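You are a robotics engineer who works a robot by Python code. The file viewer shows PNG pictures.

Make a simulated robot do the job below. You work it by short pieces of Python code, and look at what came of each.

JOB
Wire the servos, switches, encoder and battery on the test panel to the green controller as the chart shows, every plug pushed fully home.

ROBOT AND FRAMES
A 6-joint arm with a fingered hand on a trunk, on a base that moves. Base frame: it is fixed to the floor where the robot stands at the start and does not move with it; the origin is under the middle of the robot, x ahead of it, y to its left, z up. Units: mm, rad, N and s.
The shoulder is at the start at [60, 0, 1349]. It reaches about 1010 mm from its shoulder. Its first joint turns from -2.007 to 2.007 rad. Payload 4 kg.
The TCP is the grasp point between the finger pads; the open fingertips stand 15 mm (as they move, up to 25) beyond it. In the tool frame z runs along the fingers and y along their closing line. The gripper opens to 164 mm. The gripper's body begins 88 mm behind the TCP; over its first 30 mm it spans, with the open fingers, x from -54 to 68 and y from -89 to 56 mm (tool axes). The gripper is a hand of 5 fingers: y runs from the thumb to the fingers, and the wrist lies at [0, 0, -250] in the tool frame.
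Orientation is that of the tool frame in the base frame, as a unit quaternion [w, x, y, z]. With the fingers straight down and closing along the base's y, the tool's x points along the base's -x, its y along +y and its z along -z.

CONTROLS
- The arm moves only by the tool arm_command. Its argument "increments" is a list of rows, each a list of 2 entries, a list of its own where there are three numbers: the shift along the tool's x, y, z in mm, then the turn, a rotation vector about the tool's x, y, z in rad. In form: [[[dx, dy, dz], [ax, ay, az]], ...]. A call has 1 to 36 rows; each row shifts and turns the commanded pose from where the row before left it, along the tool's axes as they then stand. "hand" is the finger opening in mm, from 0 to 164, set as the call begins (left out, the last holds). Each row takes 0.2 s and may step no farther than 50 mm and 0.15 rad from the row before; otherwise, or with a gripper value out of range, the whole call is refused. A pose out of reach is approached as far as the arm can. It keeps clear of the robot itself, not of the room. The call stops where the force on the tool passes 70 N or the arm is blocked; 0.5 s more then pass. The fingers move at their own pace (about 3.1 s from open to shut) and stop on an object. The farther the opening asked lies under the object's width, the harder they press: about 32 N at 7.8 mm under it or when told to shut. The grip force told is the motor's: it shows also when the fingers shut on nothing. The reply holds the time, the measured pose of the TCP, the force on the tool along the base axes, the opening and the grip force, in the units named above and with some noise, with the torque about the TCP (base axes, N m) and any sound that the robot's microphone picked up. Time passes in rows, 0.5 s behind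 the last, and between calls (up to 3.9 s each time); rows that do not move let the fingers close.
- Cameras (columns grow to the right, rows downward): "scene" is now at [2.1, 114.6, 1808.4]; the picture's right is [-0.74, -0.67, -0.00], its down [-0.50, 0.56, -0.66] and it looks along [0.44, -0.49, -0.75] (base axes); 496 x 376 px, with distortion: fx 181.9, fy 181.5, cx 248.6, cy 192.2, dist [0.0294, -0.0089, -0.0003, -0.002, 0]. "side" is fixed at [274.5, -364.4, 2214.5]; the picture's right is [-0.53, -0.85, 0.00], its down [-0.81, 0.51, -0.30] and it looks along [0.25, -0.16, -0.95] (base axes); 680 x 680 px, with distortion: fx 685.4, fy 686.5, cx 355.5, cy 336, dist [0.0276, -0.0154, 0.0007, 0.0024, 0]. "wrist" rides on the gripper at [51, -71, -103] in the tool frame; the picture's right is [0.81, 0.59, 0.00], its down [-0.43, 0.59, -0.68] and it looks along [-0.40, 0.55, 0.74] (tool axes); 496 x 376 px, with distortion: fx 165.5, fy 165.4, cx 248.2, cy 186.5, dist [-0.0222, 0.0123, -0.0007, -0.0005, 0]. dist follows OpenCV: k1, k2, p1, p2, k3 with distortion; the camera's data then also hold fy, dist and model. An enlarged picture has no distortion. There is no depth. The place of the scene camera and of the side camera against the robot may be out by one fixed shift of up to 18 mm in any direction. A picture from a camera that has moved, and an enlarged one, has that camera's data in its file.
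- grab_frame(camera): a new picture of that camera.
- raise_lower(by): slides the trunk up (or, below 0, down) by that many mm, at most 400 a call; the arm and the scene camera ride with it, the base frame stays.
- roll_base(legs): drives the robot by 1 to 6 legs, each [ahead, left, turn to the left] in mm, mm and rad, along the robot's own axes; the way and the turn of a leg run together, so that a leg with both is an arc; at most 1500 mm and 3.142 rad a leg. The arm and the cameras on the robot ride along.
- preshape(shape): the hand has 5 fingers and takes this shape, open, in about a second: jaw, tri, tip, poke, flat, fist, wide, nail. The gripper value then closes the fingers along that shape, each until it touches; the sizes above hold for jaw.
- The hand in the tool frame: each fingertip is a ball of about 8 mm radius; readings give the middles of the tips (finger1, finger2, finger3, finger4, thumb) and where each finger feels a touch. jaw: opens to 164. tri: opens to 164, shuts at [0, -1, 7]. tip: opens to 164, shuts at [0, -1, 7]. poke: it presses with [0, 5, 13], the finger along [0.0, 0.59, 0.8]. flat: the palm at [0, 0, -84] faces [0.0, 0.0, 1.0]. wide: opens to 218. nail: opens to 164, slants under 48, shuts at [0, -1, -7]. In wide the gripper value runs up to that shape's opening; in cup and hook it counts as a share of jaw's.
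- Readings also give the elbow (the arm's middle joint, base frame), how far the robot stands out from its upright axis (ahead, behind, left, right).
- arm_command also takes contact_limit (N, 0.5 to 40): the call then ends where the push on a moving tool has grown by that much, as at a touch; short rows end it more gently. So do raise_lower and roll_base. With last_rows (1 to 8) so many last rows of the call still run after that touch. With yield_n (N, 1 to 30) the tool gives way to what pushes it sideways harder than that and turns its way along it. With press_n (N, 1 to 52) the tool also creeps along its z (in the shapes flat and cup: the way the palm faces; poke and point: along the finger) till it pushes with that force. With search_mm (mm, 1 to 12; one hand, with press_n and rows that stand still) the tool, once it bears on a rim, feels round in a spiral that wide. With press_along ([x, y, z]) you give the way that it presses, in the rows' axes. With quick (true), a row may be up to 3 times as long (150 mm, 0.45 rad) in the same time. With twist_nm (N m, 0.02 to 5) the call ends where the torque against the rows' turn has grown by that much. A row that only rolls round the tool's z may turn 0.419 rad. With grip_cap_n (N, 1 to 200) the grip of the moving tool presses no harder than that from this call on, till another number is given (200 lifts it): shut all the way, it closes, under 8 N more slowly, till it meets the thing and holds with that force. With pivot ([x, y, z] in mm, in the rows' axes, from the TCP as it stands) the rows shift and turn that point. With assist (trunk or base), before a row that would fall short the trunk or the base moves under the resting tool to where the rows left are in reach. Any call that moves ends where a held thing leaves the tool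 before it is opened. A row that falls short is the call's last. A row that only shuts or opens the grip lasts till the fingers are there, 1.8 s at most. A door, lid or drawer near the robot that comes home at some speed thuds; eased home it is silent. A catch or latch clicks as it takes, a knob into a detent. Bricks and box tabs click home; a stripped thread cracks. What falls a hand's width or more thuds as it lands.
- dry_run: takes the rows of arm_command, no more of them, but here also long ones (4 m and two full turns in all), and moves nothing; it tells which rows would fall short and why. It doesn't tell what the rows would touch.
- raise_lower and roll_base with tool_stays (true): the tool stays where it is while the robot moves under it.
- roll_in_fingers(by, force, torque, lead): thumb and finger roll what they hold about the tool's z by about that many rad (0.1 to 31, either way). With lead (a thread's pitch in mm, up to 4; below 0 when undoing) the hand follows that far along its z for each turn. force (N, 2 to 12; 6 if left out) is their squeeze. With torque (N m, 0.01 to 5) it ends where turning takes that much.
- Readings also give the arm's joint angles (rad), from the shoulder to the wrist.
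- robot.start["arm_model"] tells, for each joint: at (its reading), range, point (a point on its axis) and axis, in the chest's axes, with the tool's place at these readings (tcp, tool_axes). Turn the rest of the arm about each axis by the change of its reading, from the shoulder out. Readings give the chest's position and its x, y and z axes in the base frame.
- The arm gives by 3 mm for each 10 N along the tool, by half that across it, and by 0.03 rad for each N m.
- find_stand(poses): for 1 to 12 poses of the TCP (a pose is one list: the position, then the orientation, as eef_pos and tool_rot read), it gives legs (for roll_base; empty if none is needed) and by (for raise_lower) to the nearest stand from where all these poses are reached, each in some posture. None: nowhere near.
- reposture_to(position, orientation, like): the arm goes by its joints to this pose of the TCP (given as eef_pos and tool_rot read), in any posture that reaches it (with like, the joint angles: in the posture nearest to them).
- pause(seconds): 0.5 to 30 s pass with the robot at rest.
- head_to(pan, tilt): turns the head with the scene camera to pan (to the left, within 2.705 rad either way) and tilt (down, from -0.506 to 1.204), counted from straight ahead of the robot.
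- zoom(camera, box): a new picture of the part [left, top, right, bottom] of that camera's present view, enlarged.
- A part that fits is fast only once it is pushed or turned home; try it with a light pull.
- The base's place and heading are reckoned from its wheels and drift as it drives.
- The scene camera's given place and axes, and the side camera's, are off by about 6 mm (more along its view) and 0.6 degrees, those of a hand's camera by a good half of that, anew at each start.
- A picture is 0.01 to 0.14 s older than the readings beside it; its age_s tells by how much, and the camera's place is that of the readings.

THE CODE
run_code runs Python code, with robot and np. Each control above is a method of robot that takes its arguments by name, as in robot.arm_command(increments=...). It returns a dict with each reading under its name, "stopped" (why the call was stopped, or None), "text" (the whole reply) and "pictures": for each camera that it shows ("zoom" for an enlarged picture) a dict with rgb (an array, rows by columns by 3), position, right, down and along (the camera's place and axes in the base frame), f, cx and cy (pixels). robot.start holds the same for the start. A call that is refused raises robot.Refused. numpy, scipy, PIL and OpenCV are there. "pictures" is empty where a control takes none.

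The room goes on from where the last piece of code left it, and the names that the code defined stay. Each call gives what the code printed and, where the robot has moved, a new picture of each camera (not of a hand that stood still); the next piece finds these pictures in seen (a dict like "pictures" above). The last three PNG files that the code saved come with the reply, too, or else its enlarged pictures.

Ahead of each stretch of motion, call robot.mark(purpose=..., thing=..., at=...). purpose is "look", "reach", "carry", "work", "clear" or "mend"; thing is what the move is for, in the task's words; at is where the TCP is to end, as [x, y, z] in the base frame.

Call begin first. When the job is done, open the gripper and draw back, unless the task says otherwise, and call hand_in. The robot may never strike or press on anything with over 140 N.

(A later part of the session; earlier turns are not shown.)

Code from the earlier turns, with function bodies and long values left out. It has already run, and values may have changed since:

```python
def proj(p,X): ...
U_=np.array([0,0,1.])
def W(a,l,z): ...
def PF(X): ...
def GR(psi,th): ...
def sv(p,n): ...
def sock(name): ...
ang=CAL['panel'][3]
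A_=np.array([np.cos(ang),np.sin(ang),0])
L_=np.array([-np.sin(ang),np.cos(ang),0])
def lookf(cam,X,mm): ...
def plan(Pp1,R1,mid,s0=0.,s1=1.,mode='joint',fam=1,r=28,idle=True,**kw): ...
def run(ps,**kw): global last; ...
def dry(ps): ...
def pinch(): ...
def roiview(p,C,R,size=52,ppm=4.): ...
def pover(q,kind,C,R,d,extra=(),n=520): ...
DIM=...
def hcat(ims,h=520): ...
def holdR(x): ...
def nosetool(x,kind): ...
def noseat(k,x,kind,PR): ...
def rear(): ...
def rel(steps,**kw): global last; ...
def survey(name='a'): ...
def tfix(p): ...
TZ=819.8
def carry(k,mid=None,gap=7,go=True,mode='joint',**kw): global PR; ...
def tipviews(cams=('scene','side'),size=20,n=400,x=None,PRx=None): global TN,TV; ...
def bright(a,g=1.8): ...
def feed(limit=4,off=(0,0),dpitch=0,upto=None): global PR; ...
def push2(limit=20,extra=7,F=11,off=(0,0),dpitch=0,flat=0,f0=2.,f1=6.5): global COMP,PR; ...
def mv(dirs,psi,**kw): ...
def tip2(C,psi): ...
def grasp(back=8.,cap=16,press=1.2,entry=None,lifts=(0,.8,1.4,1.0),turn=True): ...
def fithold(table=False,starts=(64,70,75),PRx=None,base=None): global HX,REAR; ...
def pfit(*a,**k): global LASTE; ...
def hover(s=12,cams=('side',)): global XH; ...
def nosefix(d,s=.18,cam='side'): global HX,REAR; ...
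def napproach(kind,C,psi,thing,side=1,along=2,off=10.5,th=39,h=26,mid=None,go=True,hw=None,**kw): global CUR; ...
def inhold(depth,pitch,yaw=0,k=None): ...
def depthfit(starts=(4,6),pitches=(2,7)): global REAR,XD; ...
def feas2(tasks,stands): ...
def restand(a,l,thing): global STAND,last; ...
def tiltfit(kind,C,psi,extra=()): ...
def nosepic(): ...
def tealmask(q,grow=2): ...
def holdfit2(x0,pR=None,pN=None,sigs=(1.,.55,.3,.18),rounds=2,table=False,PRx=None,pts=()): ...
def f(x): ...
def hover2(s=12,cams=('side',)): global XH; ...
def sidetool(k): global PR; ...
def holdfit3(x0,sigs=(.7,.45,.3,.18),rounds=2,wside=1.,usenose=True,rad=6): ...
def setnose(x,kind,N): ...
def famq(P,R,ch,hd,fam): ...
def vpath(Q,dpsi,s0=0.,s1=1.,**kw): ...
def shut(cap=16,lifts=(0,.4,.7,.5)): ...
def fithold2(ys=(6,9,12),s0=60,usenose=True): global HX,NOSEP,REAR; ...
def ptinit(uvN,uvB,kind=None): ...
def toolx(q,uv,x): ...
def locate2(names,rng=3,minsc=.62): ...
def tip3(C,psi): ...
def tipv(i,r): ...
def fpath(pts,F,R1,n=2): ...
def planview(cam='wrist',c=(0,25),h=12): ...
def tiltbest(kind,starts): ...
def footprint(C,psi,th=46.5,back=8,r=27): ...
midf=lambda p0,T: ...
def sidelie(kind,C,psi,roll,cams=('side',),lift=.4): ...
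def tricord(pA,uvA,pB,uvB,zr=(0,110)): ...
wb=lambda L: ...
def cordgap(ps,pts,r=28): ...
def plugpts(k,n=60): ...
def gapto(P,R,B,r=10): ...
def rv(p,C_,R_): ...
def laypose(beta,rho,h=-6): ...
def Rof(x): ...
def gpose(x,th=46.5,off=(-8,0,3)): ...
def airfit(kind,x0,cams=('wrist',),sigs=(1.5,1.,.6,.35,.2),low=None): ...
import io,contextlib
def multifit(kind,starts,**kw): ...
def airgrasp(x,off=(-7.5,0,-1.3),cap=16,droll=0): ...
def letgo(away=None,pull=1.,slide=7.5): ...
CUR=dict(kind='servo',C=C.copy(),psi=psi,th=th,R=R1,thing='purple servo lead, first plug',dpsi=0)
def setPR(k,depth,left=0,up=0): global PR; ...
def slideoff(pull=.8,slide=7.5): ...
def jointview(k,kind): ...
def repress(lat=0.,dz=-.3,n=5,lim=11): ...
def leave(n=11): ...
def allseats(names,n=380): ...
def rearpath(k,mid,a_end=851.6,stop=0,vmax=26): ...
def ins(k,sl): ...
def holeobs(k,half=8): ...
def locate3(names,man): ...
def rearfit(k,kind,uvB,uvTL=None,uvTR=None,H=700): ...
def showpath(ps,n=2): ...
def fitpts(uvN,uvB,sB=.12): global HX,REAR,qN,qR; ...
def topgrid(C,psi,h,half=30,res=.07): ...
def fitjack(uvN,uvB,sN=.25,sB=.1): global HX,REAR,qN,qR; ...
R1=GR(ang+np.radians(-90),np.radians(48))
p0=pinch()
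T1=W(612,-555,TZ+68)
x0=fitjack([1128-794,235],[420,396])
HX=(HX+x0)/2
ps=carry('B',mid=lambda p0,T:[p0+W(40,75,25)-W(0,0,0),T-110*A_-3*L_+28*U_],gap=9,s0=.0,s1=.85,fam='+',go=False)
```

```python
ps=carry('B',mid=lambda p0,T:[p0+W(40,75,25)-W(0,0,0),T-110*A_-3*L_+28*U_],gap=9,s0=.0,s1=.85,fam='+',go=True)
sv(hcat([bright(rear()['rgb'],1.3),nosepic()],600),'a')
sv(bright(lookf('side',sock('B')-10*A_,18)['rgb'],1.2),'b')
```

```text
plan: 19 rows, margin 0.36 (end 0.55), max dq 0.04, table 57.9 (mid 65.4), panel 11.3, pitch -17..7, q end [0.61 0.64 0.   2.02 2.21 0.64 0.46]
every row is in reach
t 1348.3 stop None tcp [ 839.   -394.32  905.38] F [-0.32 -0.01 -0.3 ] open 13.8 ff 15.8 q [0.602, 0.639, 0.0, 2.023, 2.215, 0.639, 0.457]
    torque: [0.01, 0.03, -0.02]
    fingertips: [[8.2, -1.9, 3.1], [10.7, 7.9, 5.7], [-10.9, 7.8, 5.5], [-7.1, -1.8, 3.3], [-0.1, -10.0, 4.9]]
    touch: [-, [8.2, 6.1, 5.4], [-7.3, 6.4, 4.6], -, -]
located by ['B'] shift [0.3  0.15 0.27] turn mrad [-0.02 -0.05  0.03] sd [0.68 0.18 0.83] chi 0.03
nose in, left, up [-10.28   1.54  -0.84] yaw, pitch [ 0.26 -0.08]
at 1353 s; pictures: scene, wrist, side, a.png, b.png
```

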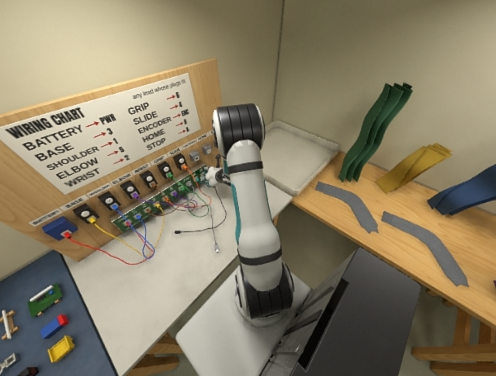

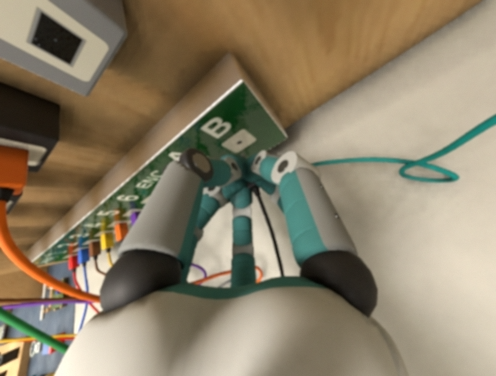

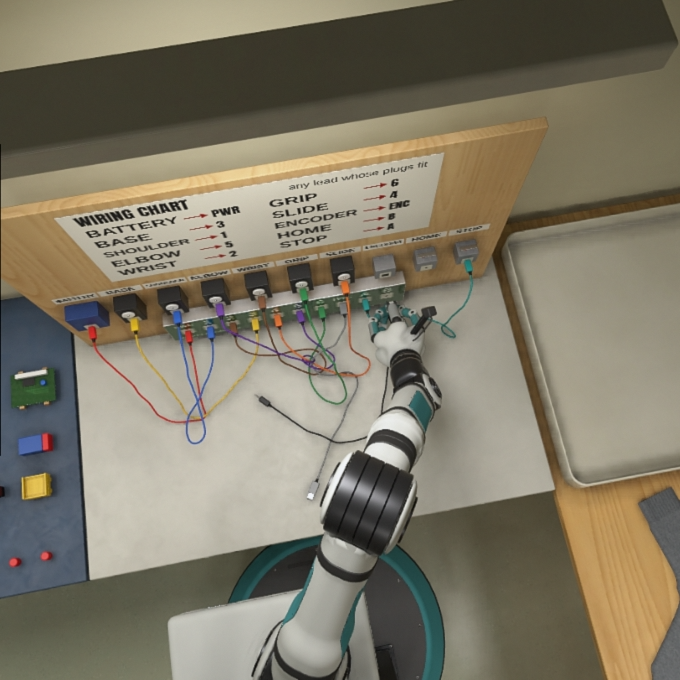

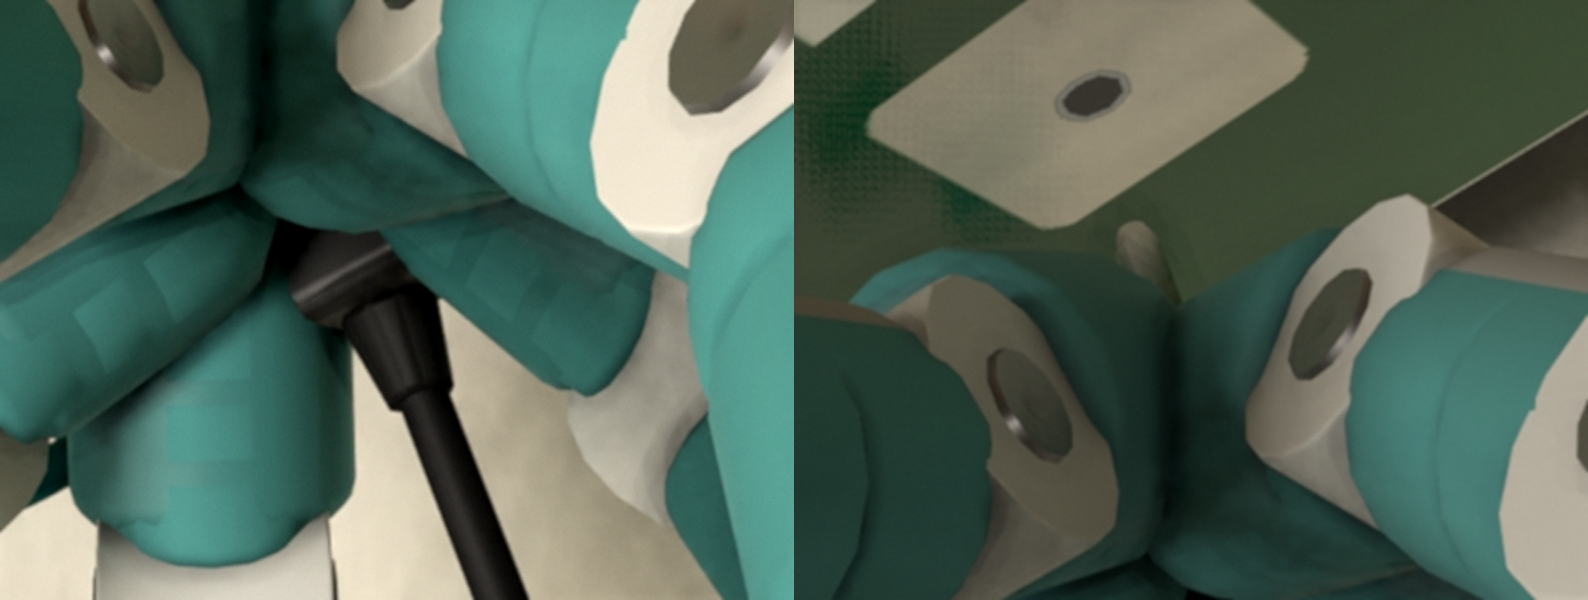

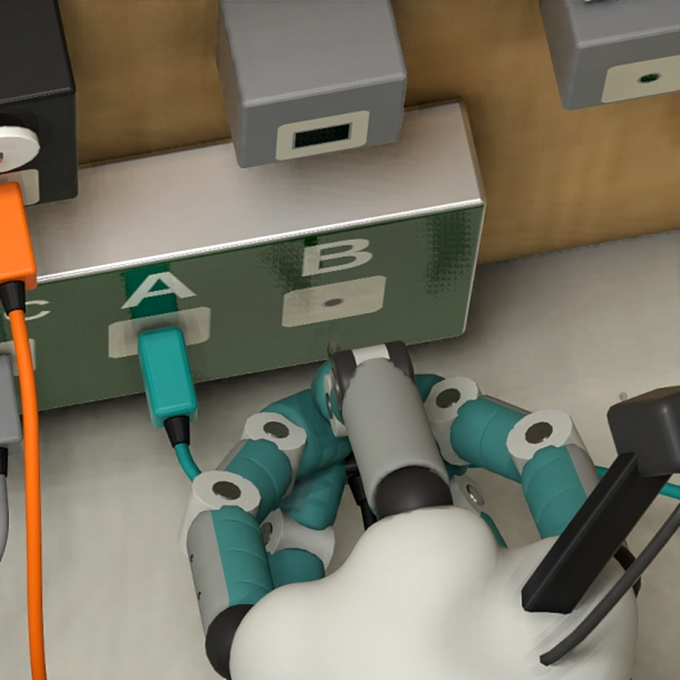

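```python
PR=locate2(['B','ENCODER'],minsc=.8)
x0=fitjack([1134-794,238],[421,396])
x1=HX.copy();HX=(HX+x0)/2;HX[3]=0
x3,ims=holdfit3(HX,rad=4)
print(nosetool(x0,'jack'),nosetool(x1,'jack'),nosetool(x3,'jack'))
sv(hcat([bright(i,1.4) for i in ims],560),'a')
sv(hcat([bright(i,1.4) for i in tipviews(('wrist','side'),size=8,n=600,PRx=PR)],600),'b')
```

```text
located by [('B', 0.94), ('ENCODER', 0.83)] shift [0.37 0.22 0.16] turn mrad [-0.51 -0.15  0.05] sd [0.2  0.14 0.13] res [ 0.1 -0.1  0.1 -0.   0.1 -0. ]
init [ 0.13  6.97 12.27] [-0.   55.73 -0.56] [ 0.38 -7.67 33.75] [-0.04  0.07  0.01 -0.05  0.05 -0.   -0.24]
hold [ 0.74  6.07 10.9 ] roll,slant,yaw [ 0.01 59.01  0.83] nose [ 0.37 -7.31 33.19] priors [ 1.55  0.66  2.19 -0.24 -0.93] [(3389, 0.23), (1209, 0.107)] low 68.64 sd [0.08 0.11 0.14] [1.46 0.26 0.17]
wrist tie 0.94 [ 0.01 -0.02  0.  ]
side tie 0.93 [ 0.06 -0.04  0.03]
hold [ 0.38  7.16 11.92] roll,slant,yaw [-0.1  60.9   0.93] nose [-0.04 -5.48 34.64] prior [0.71] [(3377, 0.24), (1105, 0.132), (816, 0.116)] sd [0.1  0.17 0.23] [1.72 0.44 0.24]
nose in, left, up [-10.19   2.12  -4.31] yaw, pitch [ 0.95 -4.16]
[ 0.38 -7.67 33.75] [ 0.37 -7.31 33.19] [-0.04 -5.48 34.64]
wrist model tip at [291.41 277.71] per mm up [-14.    -8.13] left [-20.89  13.64] ahead [ -8.05 -21.69]
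side model tip at [294.34 275.92] per mm up [ 0.96 -8.99] left [-25.18   4.56] ahead [ -5.16 -23.57]
at 1362 s; pictures: c.png, a.png
```

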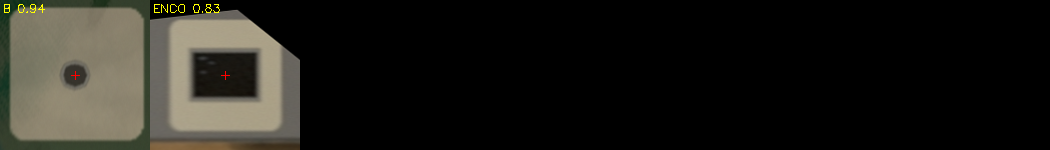

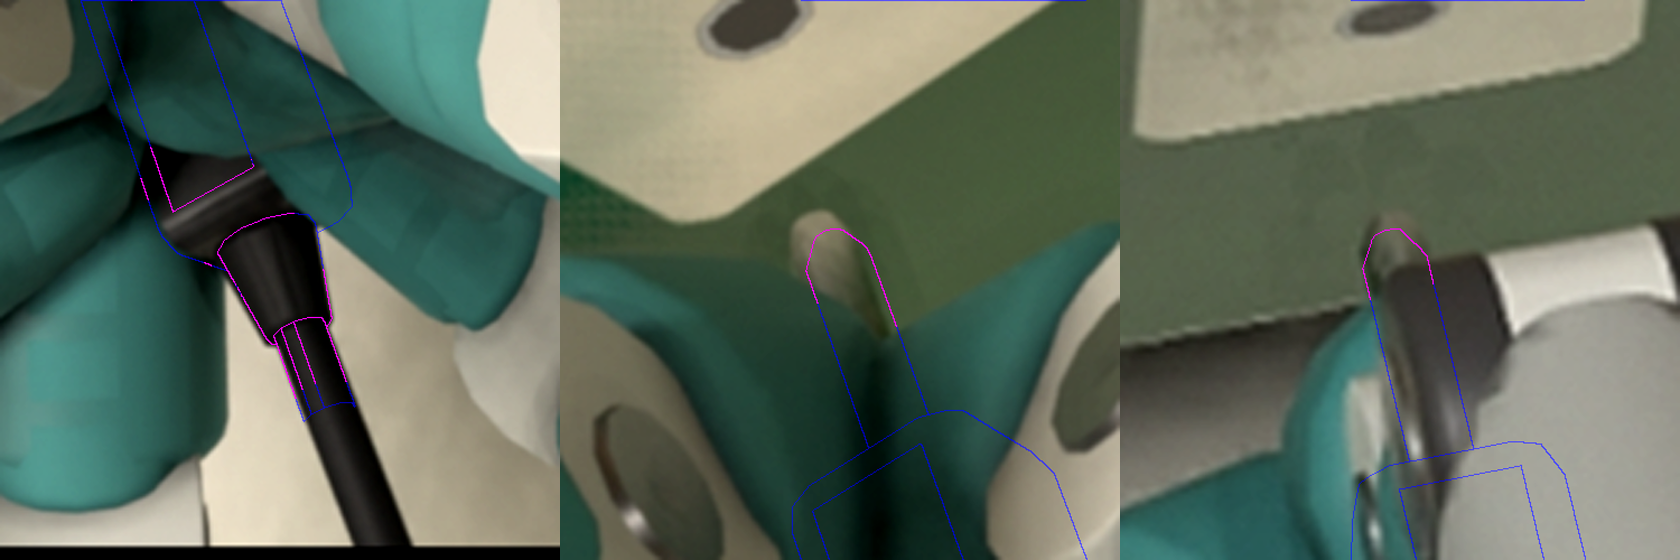

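```python
qS=sidetool('B');qN=tfix(nosepic());kind='jack'
def twoviews(x,size=7,n=640):
    C_,R_=x[:3],holdR(x);N=nosetool(x,CUR['kind']);out=[];global TQ;TQ=[]
    for q0 in (qN,qS):
        q=roiview(q0,N-2*R_[:,0],R_,size=size,ppm=n/size/2);TQ.append(q)
        print('tip at',proj(q,N)*n/q['rgb'].shape[0],q['rgb'].shape,'per mm up',(proj(q,N+R_[:,2])-proj(q,N))*n/q['rgb'].shape[0],'left',(proj(q,N+R_[:,1])-proj(q,N))*n/q['rgb'].shape[0],'ahead',(proj(q,N+R_[:,0])-proj(q,N))*n/q['rgb'].shape[0])
        out.append(bright(pover(q,CUR['kind'],C_,R_,DIM[CUR['kind']],n=n),1.6))
    return out
sv(np.hstack(twoviews(HX)),'a');noseat('B',HX,'jack',PR)
```

```text
wrist tie 0.94 [ 0.01 -0.    0.  ]
side tie 0.93 [ 0.06 -0.04  0.03]
tip at [327.98 343.17] (320, 320, 3) per mm up [-15.62  -9.29] left [-23.29  15.16] ahead [ -8.98 -24.17]
tip at [324.74 345.18] (320, 320, 3) per mm up [  1.   -10.28] left [-27.98   5.07] ahead [ -5.74 -26.18]
nose in, left, up [-10.04   1.71  -1.99] yaw, pitch [ 0.16 -0.63]
at 1366 s; pictures: a.png
```

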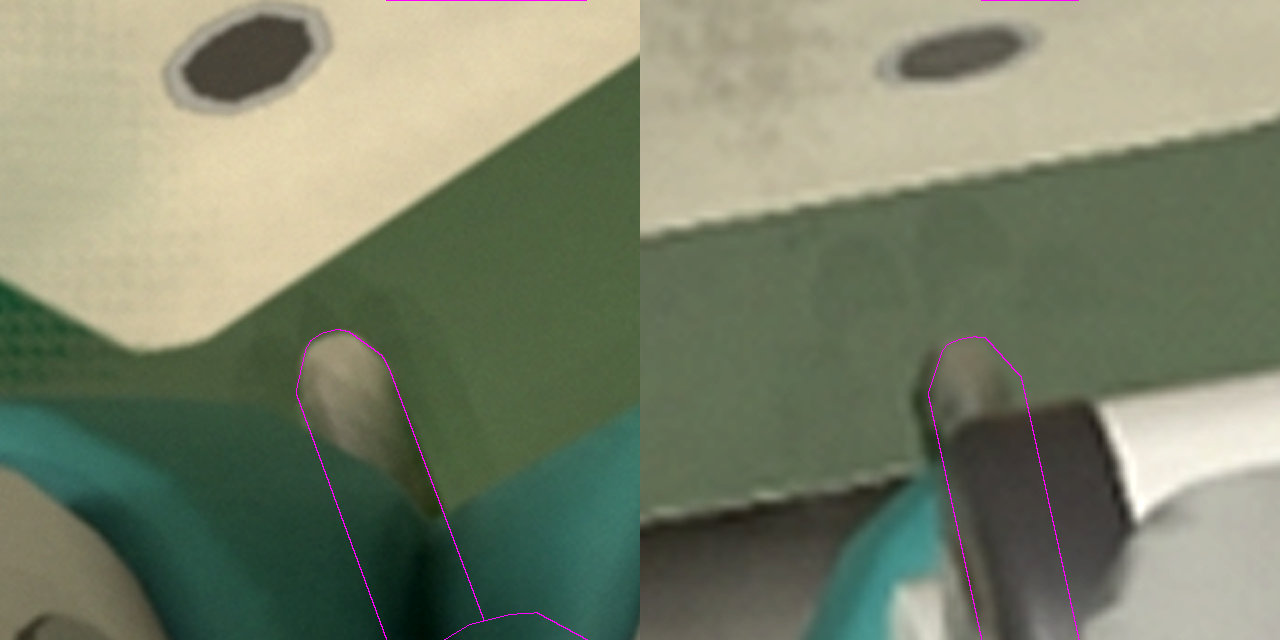

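```python
HX[5]=0;HX=setnose(HX,'jack',np.array([.15,-7.2,34.05]));print(HX,np.degrees(HX[3:]))
d=feed(limit=4,dpitch=np.radians(1),upto=12.5)
sv(hcat([jointview('B','jack'),bright(rear()['rgb'],1.3),bright(lookf('side',sock('B')-10*A_,18)['rgb'],1.2)],560),'a')
```

```text
[ 0.15  6.82 12.15  0.    1.    0.  ] [ 0.   57.37  0.  ]
nose in, left, up [-9.73  1.93 -2.55] yaw, pitch [ 0.03 -0.63]
t 1369.4 stop stopped in row 14: the force on the tool changed by as much as was asked; the commanded pose now lies on the row's line, as far along as the tool got tcp [ 856.46 -395.37  908.27] F [ 0.73 -0.79  0.1 ] open 13.9 ff 15.7 q [0.59, 0.668, 0.0, 1.981, 2.241, 0.649, 0.445]
    torque: [-0.02, 0.0, 0.0]
    fingertips: [[8.2, -1.9, 3.1], [10.7, 7.9, 5.7], [-10.9, 7.8, 5.5], [-7.1, -1.8, 3.3], [-0.1, -10.0, 4.9]]
    touch: [-, [8.1, 5.0, 4.8], [-7.2, 5.7, 4.7], -, -]
    stopped in row 14: the force on the tool changed by as much as was asked; the commanded pose now lies on the row's line, as far along as the tool got
located by ['ENCODER'] shift [ 0.25 -0.5  -1.02] turn mrad [ 0.21  0.1  -0.05] sd [0.97 0.38 0.16] chi 0.05
nose in, left, up [7.93 0.17 0.07] yaw, pitch [0.16 0.98]
at 1373 s; pictures: scene, wrist, side, a.png
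```

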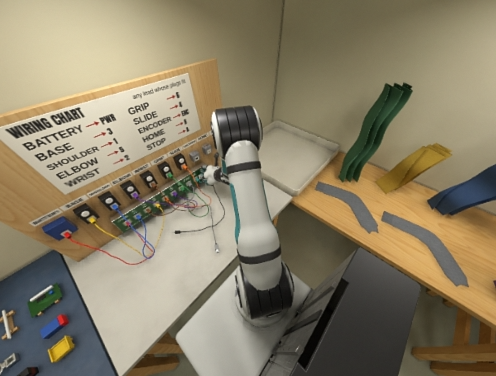

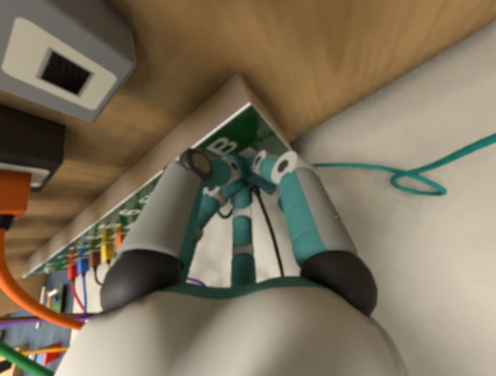

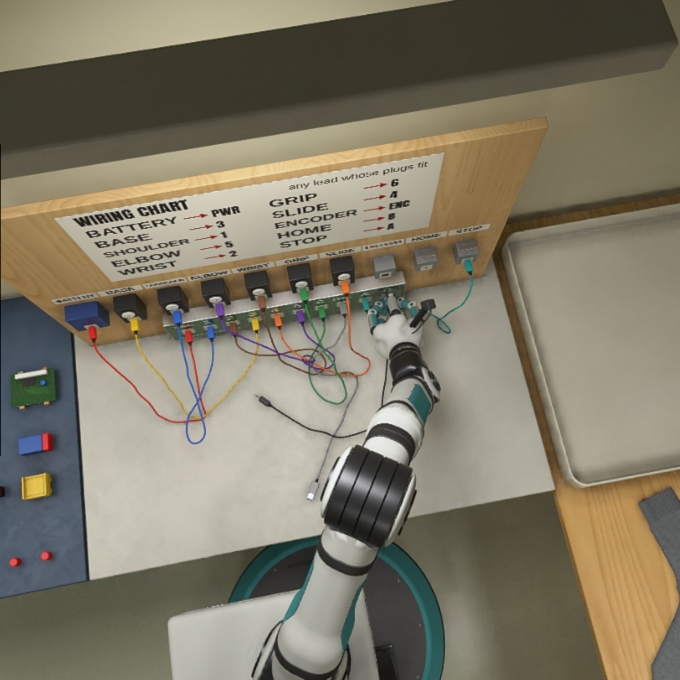

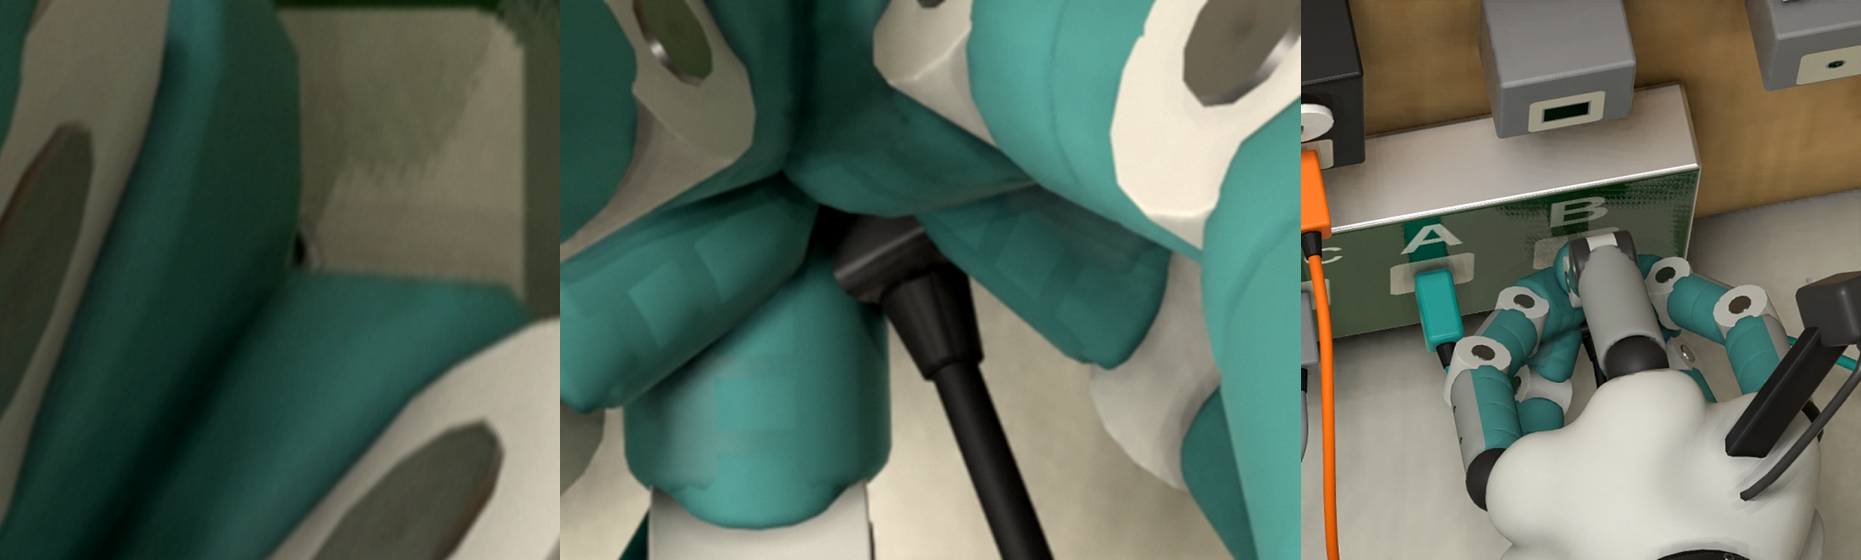

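```python
d=push2(extra=7,dpitch=np.radians(1),flat=np.radians(4),f0=0,f1=5,off=(-.2,.6))
sv(hcat([jointview('B','jack'),bright(rear()['rgb'],1.3),bright(lookf('side',sock('B')-10*A_,18)['rgb'],1.2)],560),'a')
```

```text
nose in, left, up [7.93 0.17 0.07] yaw, pitch [0.16 0.98]
t 1377.0 stop None tcp [ 863.67 -395.96  907.71] F [-10.47  -2.31   2.3 ] open 13.9 ff 15.4 q [0.59, 0.705, 0.0, 1.972, 2.306, 0.73, 0.387]
    torque: [0.04, 0.1, 0.04]
    fingertips: [[8.2, -1.9, 3.1], [11.2, 8.2, 4.7], [-10.9, 7.8, 5.5], [-7.1, -1.8, 3.3], [-0.1, -10.0, 4.9]]
    touch: [-, [7.8, 5.6, 4.4], [-7.0, 5.7, 4.7], -, -]
    heard: snap
located by ['ENCODER'] shift [-0.22  0.23 -0.41] turn mrad [-0.12 -0.02  0.02] sd [0.97 0.37 0.13] chi 0.03
nose in, left, up [15.39  0.28  2.37] yaw, pitch [-0.04  4.89]
at 1380 s; pictures: scene, wrist, side, a.png
```

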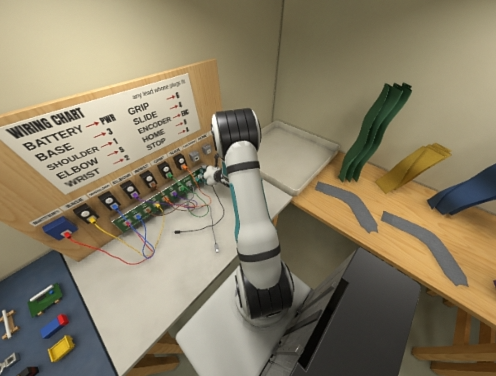

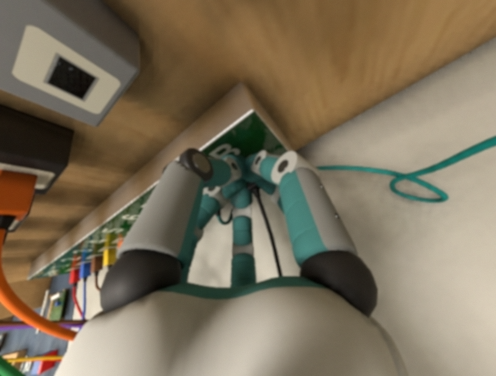

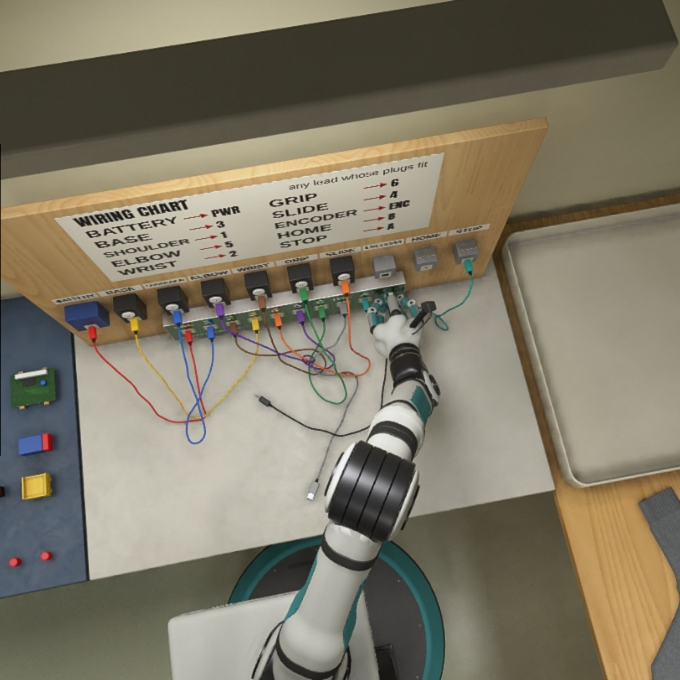

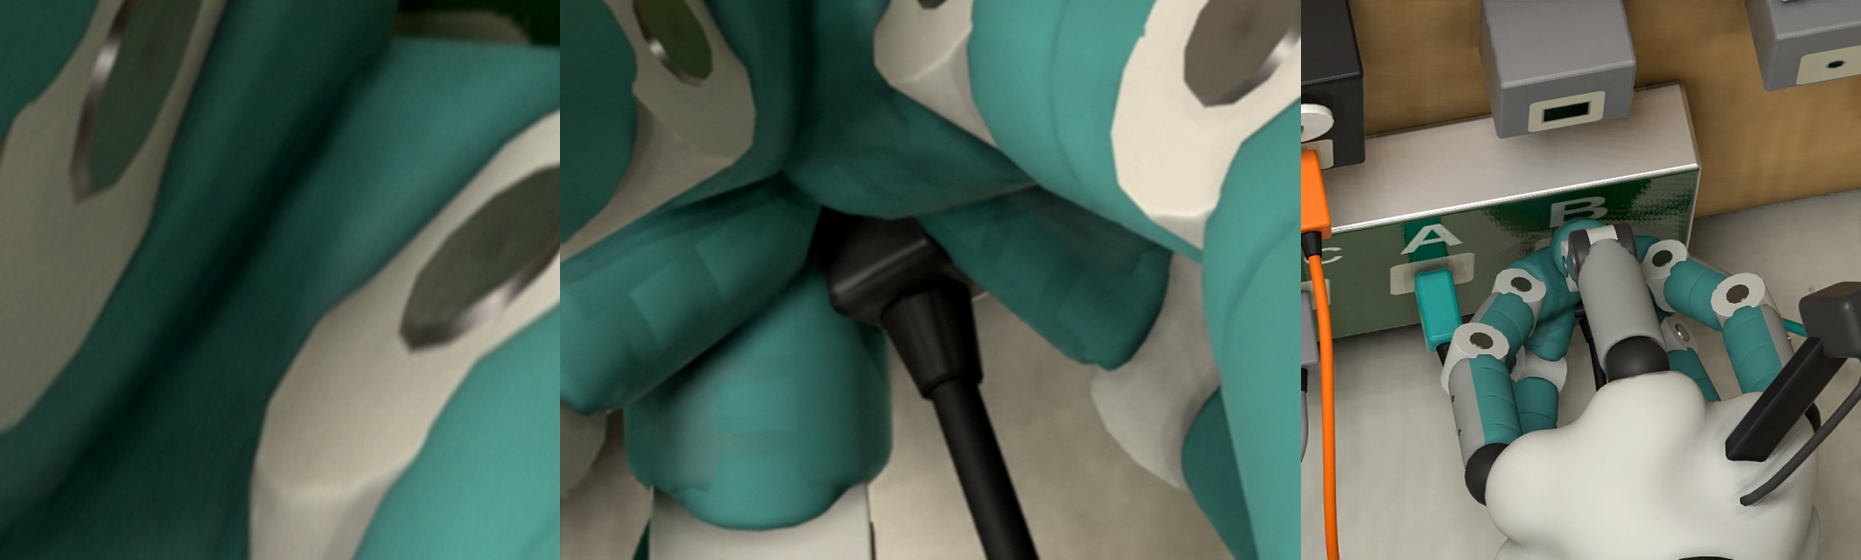

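```python
COMP=COMP+np.array([.6,-.6])
slideoff(pull=.3,slide=13)
sv(hcat([jointview('B','jack'),bright(rear()['rgb'],1.3),bright(lookf('side',sock('B')-10*A_,18)['rgb'],1.2)],560),'a')
```

```text
t 1383.7 stop None tcp [ 862.55 -396.09  908.32] F [-1.44  1.8   0.3 ] open 13.9 ff 16.2 q [0.597, 0.702, 0.0, 1.976, 2.299, 0.738, 0.389]
    torque: [0.0, 0.04, 0.03]
    fingertips: [[8.0, -2.0, 1.4], [11.2, 8.2, 4.7], [-10.9, 7.8, 5.5], [-7.1, -1.8, 3.3], [-0.1, -10.0, 4.9]]
    touch: [-, [8.3, 6.5, 5.2], [-7.6, 6.1, 5.0], -, -]
t 1385.4 stop None tcp [ 861.7  -397.51  909.61] F [-3.66  1.16  2.4 ] open 11.9 ff 1.8 q [0.595, 0.702, 0.0, 1.976, 2.3, 0.738, 0.387]
    mean force: [-1.94, 1.89, 1.03]
    torque: [-0.03, 0.06, 0.01]
    fingertips: [[10.4, -4.3, 5.4], [12.2, 8.9, 7.0], [-11.9, 9.8, 7.1], [-8.7, -2.8, 4.9], [0.2, -12.7, 5.9]]
    touch: [-, [7.0, 6.9, 6.0], [-7.7, 8.7, 5.2], -, -]
t 1387.2 stop None tcp [ 850.11 -396.58  907.81] F [ 0.09  0.04 -0.3 ] open 11.4 ff 0.9 q [0.611, 0.688, 0.0, 2.009, 2.3, 0.757, 0.37]
    torque: [-0.02, -0.02, -0.03]
    fingertips: [[11.2, -3.4, 5.2], [9.7, 11.2, 7.1], [-11.3, 11.1, 7.0], [-10.1, -2.8, 5.1], [0.2, -12.7, 5.9]]
    touch: [-, [7.2, 10.1, 13.4], [-7.0, 10.4, 13.5], -, -]
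at 1387 s; pictures: scene, wrist, side, a.png
```

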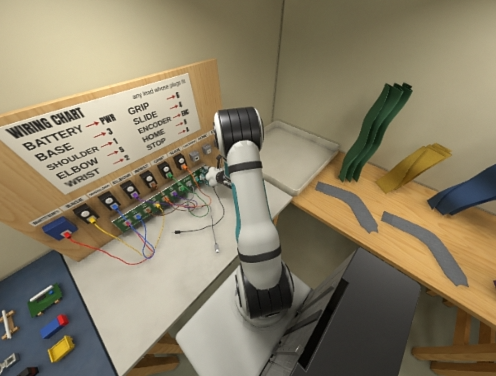

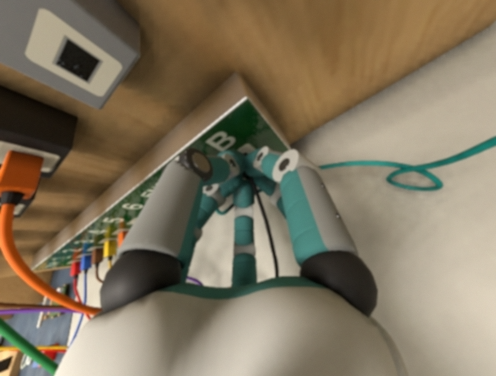

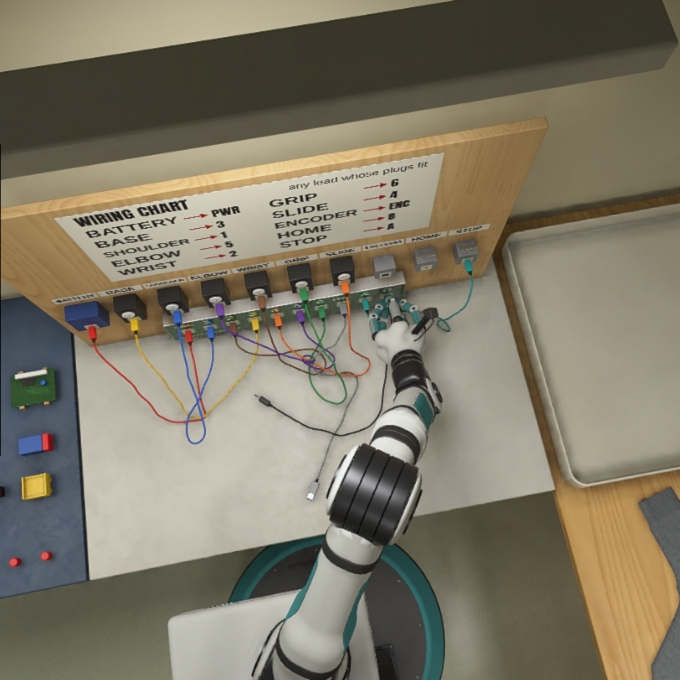

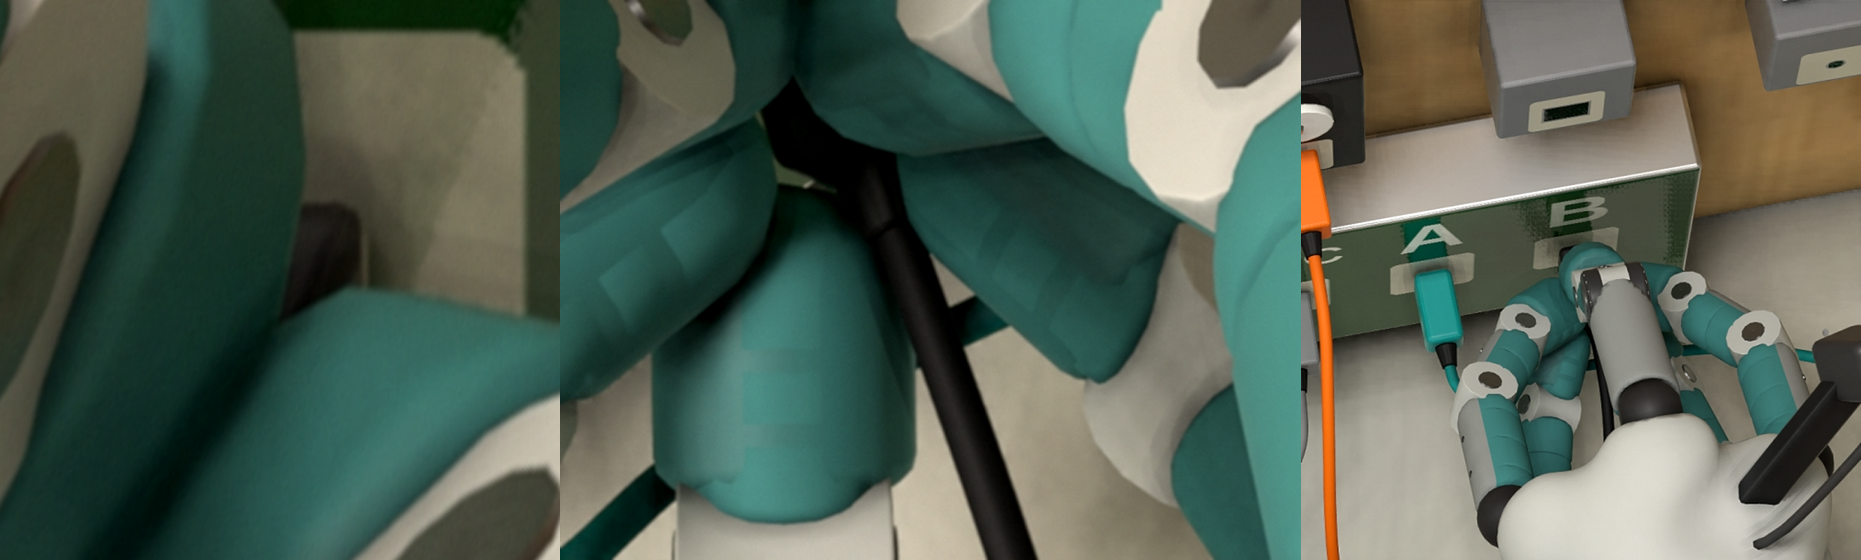

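```python
j0=jointview('B','jack')
repress(lat=0.5,n=7,dz=-.15)
sv(hcat([j0,jointview('B','jack'),bright(lookf('side',sock('B')-10*A_,18)['rgb'],1.2)],560),'a')
```

```text
t 1388.0 stop None tcp [ 849.51 -396.59  907.36] F [-2.55 -0.34 -0.9 ] open 9.7 ff 12.6 q [0.611, 0.688, 0.0, 2.011, 2.3, 0.756, 0.372]
    torque: [0.02, 0.07, 0.03]
    fingertips: [[8.2, -2.1, 3.5], [9.9, 8.9, 6.6], [-9.8, 9.4, 7.2], [-7.4, -2.1, 3.9], [-0.4, -10.7, 4.6]]
    touch: [-, [7.4, 7.6, 11.9], [-7.3, 8.2, 11.9], -, -]
t 1389.7 stop stopped in row 6: the force on the tool changed by as much as was asked; the commanded pose now lies on the row's line, as far along as the tool got tcp [ 851.38 -396.99  908.52] F [-4.17  0.54  1.3 ] open 9.3 ff 13.5 q [0.609, 0.686, 0.0, 2.007, 2.293, 0.744, 0.382]
    torque: [0.04, 0.04, 0.0]
    fingertips: [[7.2, -1.1, 4.5], [9.9, 8.9, 6.6], [-9.8, 9.4, 7.2], [-7.2, -1.4, 4.0], [-0.6, -9.2, 5.0]]
    touch: [-, [6.3, 7.4, 11.5], [-6.7, 7.0, 11.2], -, -]
    stopped in row 6: the force on the tool changed by as much as was asked; the commanded pose now lies on the row's line, as far along as the tool got
at 1390 s; pictures: scene, wrist, side, a.png
```

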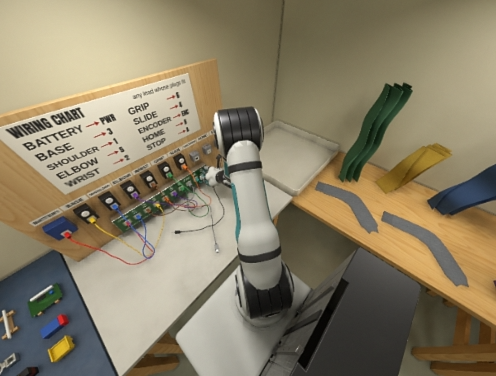

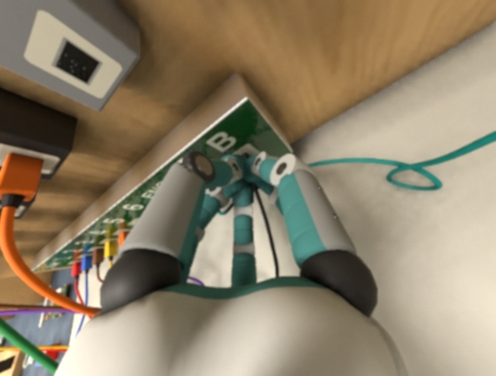

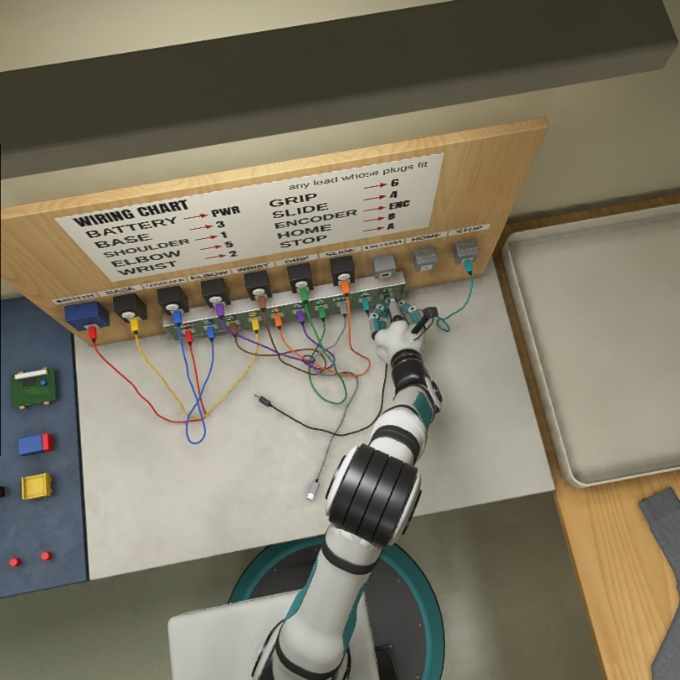

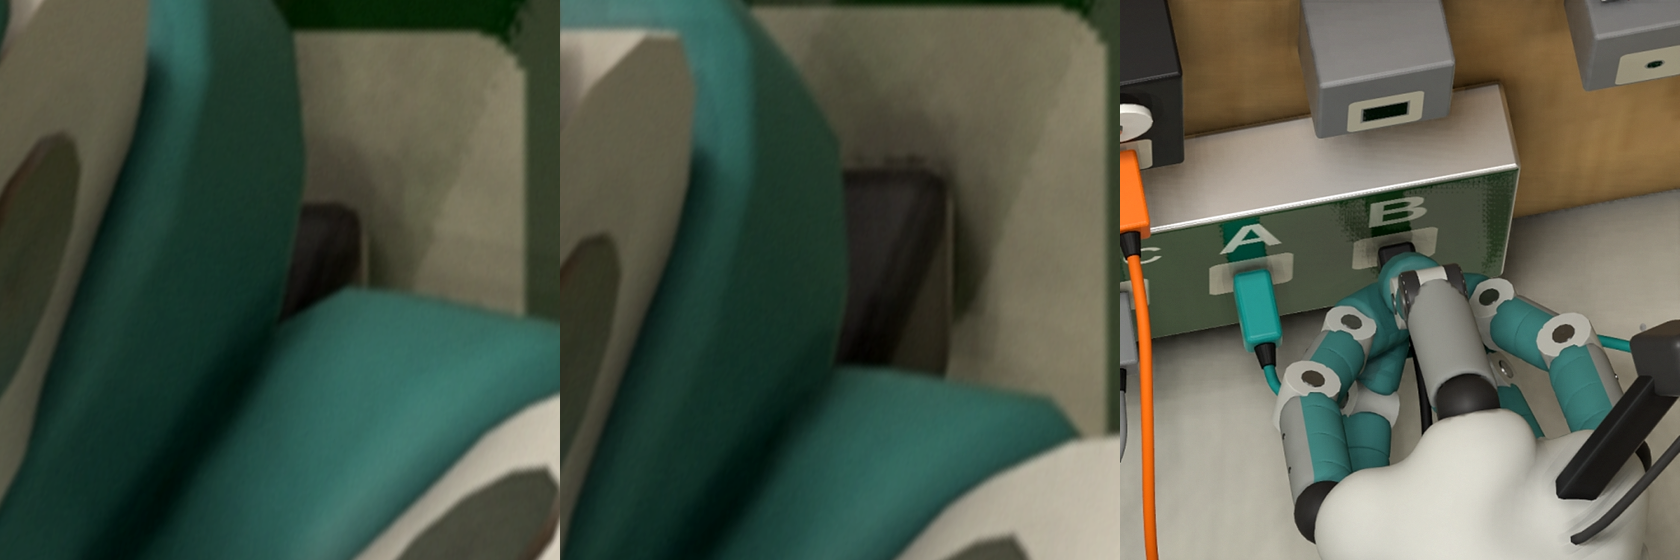

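```python
robot.mark(purpose='clear',thing=CUR['thing'],at=W(790,-399,968).tolist())
rel([(-1,0,0),(-1,0,0),(-1.5,0,0),(-3,0,0),(-5,0,1),(-8,0,6),(-14,-1,15),(-16,-1,22),(-11,0,16)],hand=29,grip_cap_n=16)
sv(allseats(['B','A','STOP','ENC','SLIDE']),'a')
with contextlib.redirect_stdout(io.StringIO()): FD=survey('b')
print([(f[0],PF(f[1])[:2].round(),round(np.degrees(f[2]-ang))) for f in FD if f[0] in('blk','grey')])
```

```text
t 1392.1 stop None tcp [ 790.78 -398.42  966.34] F [-0.36 -0.46  1.3 ] open 28.6 ff 0.1 q [0.695, 0.464, 0.0, 2.189, 2.157, 0.752, 0.463]
    torque: [0.02, 0.02, -0.01]
    fingertips: [[21.5, -7.7, 7.0], [14.5, 18.0, 5.5], [-13.7, 18.8, 7.8], [-21.5, -6.9, 7.3], [0.1, -21.7, 6.8]]
B gap -0.53 top edge -0.52 pitch, yaw [0.5 0.1] 0.25
A gap 0.23 top edge 0.32 pitch, yaw [1.3 0.2] 0.23
STOP gap -0.12 top edge -0.02 pitch, yaw [2.8 0.2] 0.22
ENC gap 0.68 top edge 0.32 pitch, yaw [-3.6 -3.4] 0.23
SLIDE gap -0.18 top edge -0.1 pitch, yaw [ 1.8 -0.1] 0.23
[('blk', array([ 876., -150.]), -130), ('blk', array([ 876., -245.]), -124), ('blk', array([ 872., -223.]), 173), ('blk', array([ 769., -221.]), 73), ('blk', array([ 414., -285.]), 89), ('grey', array([ 812., -210.]), 85), ('grey', array([ 746., -218.]), 173)]
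at 1392 s; pictures: scene, wrist, side, a.png, b.png
```

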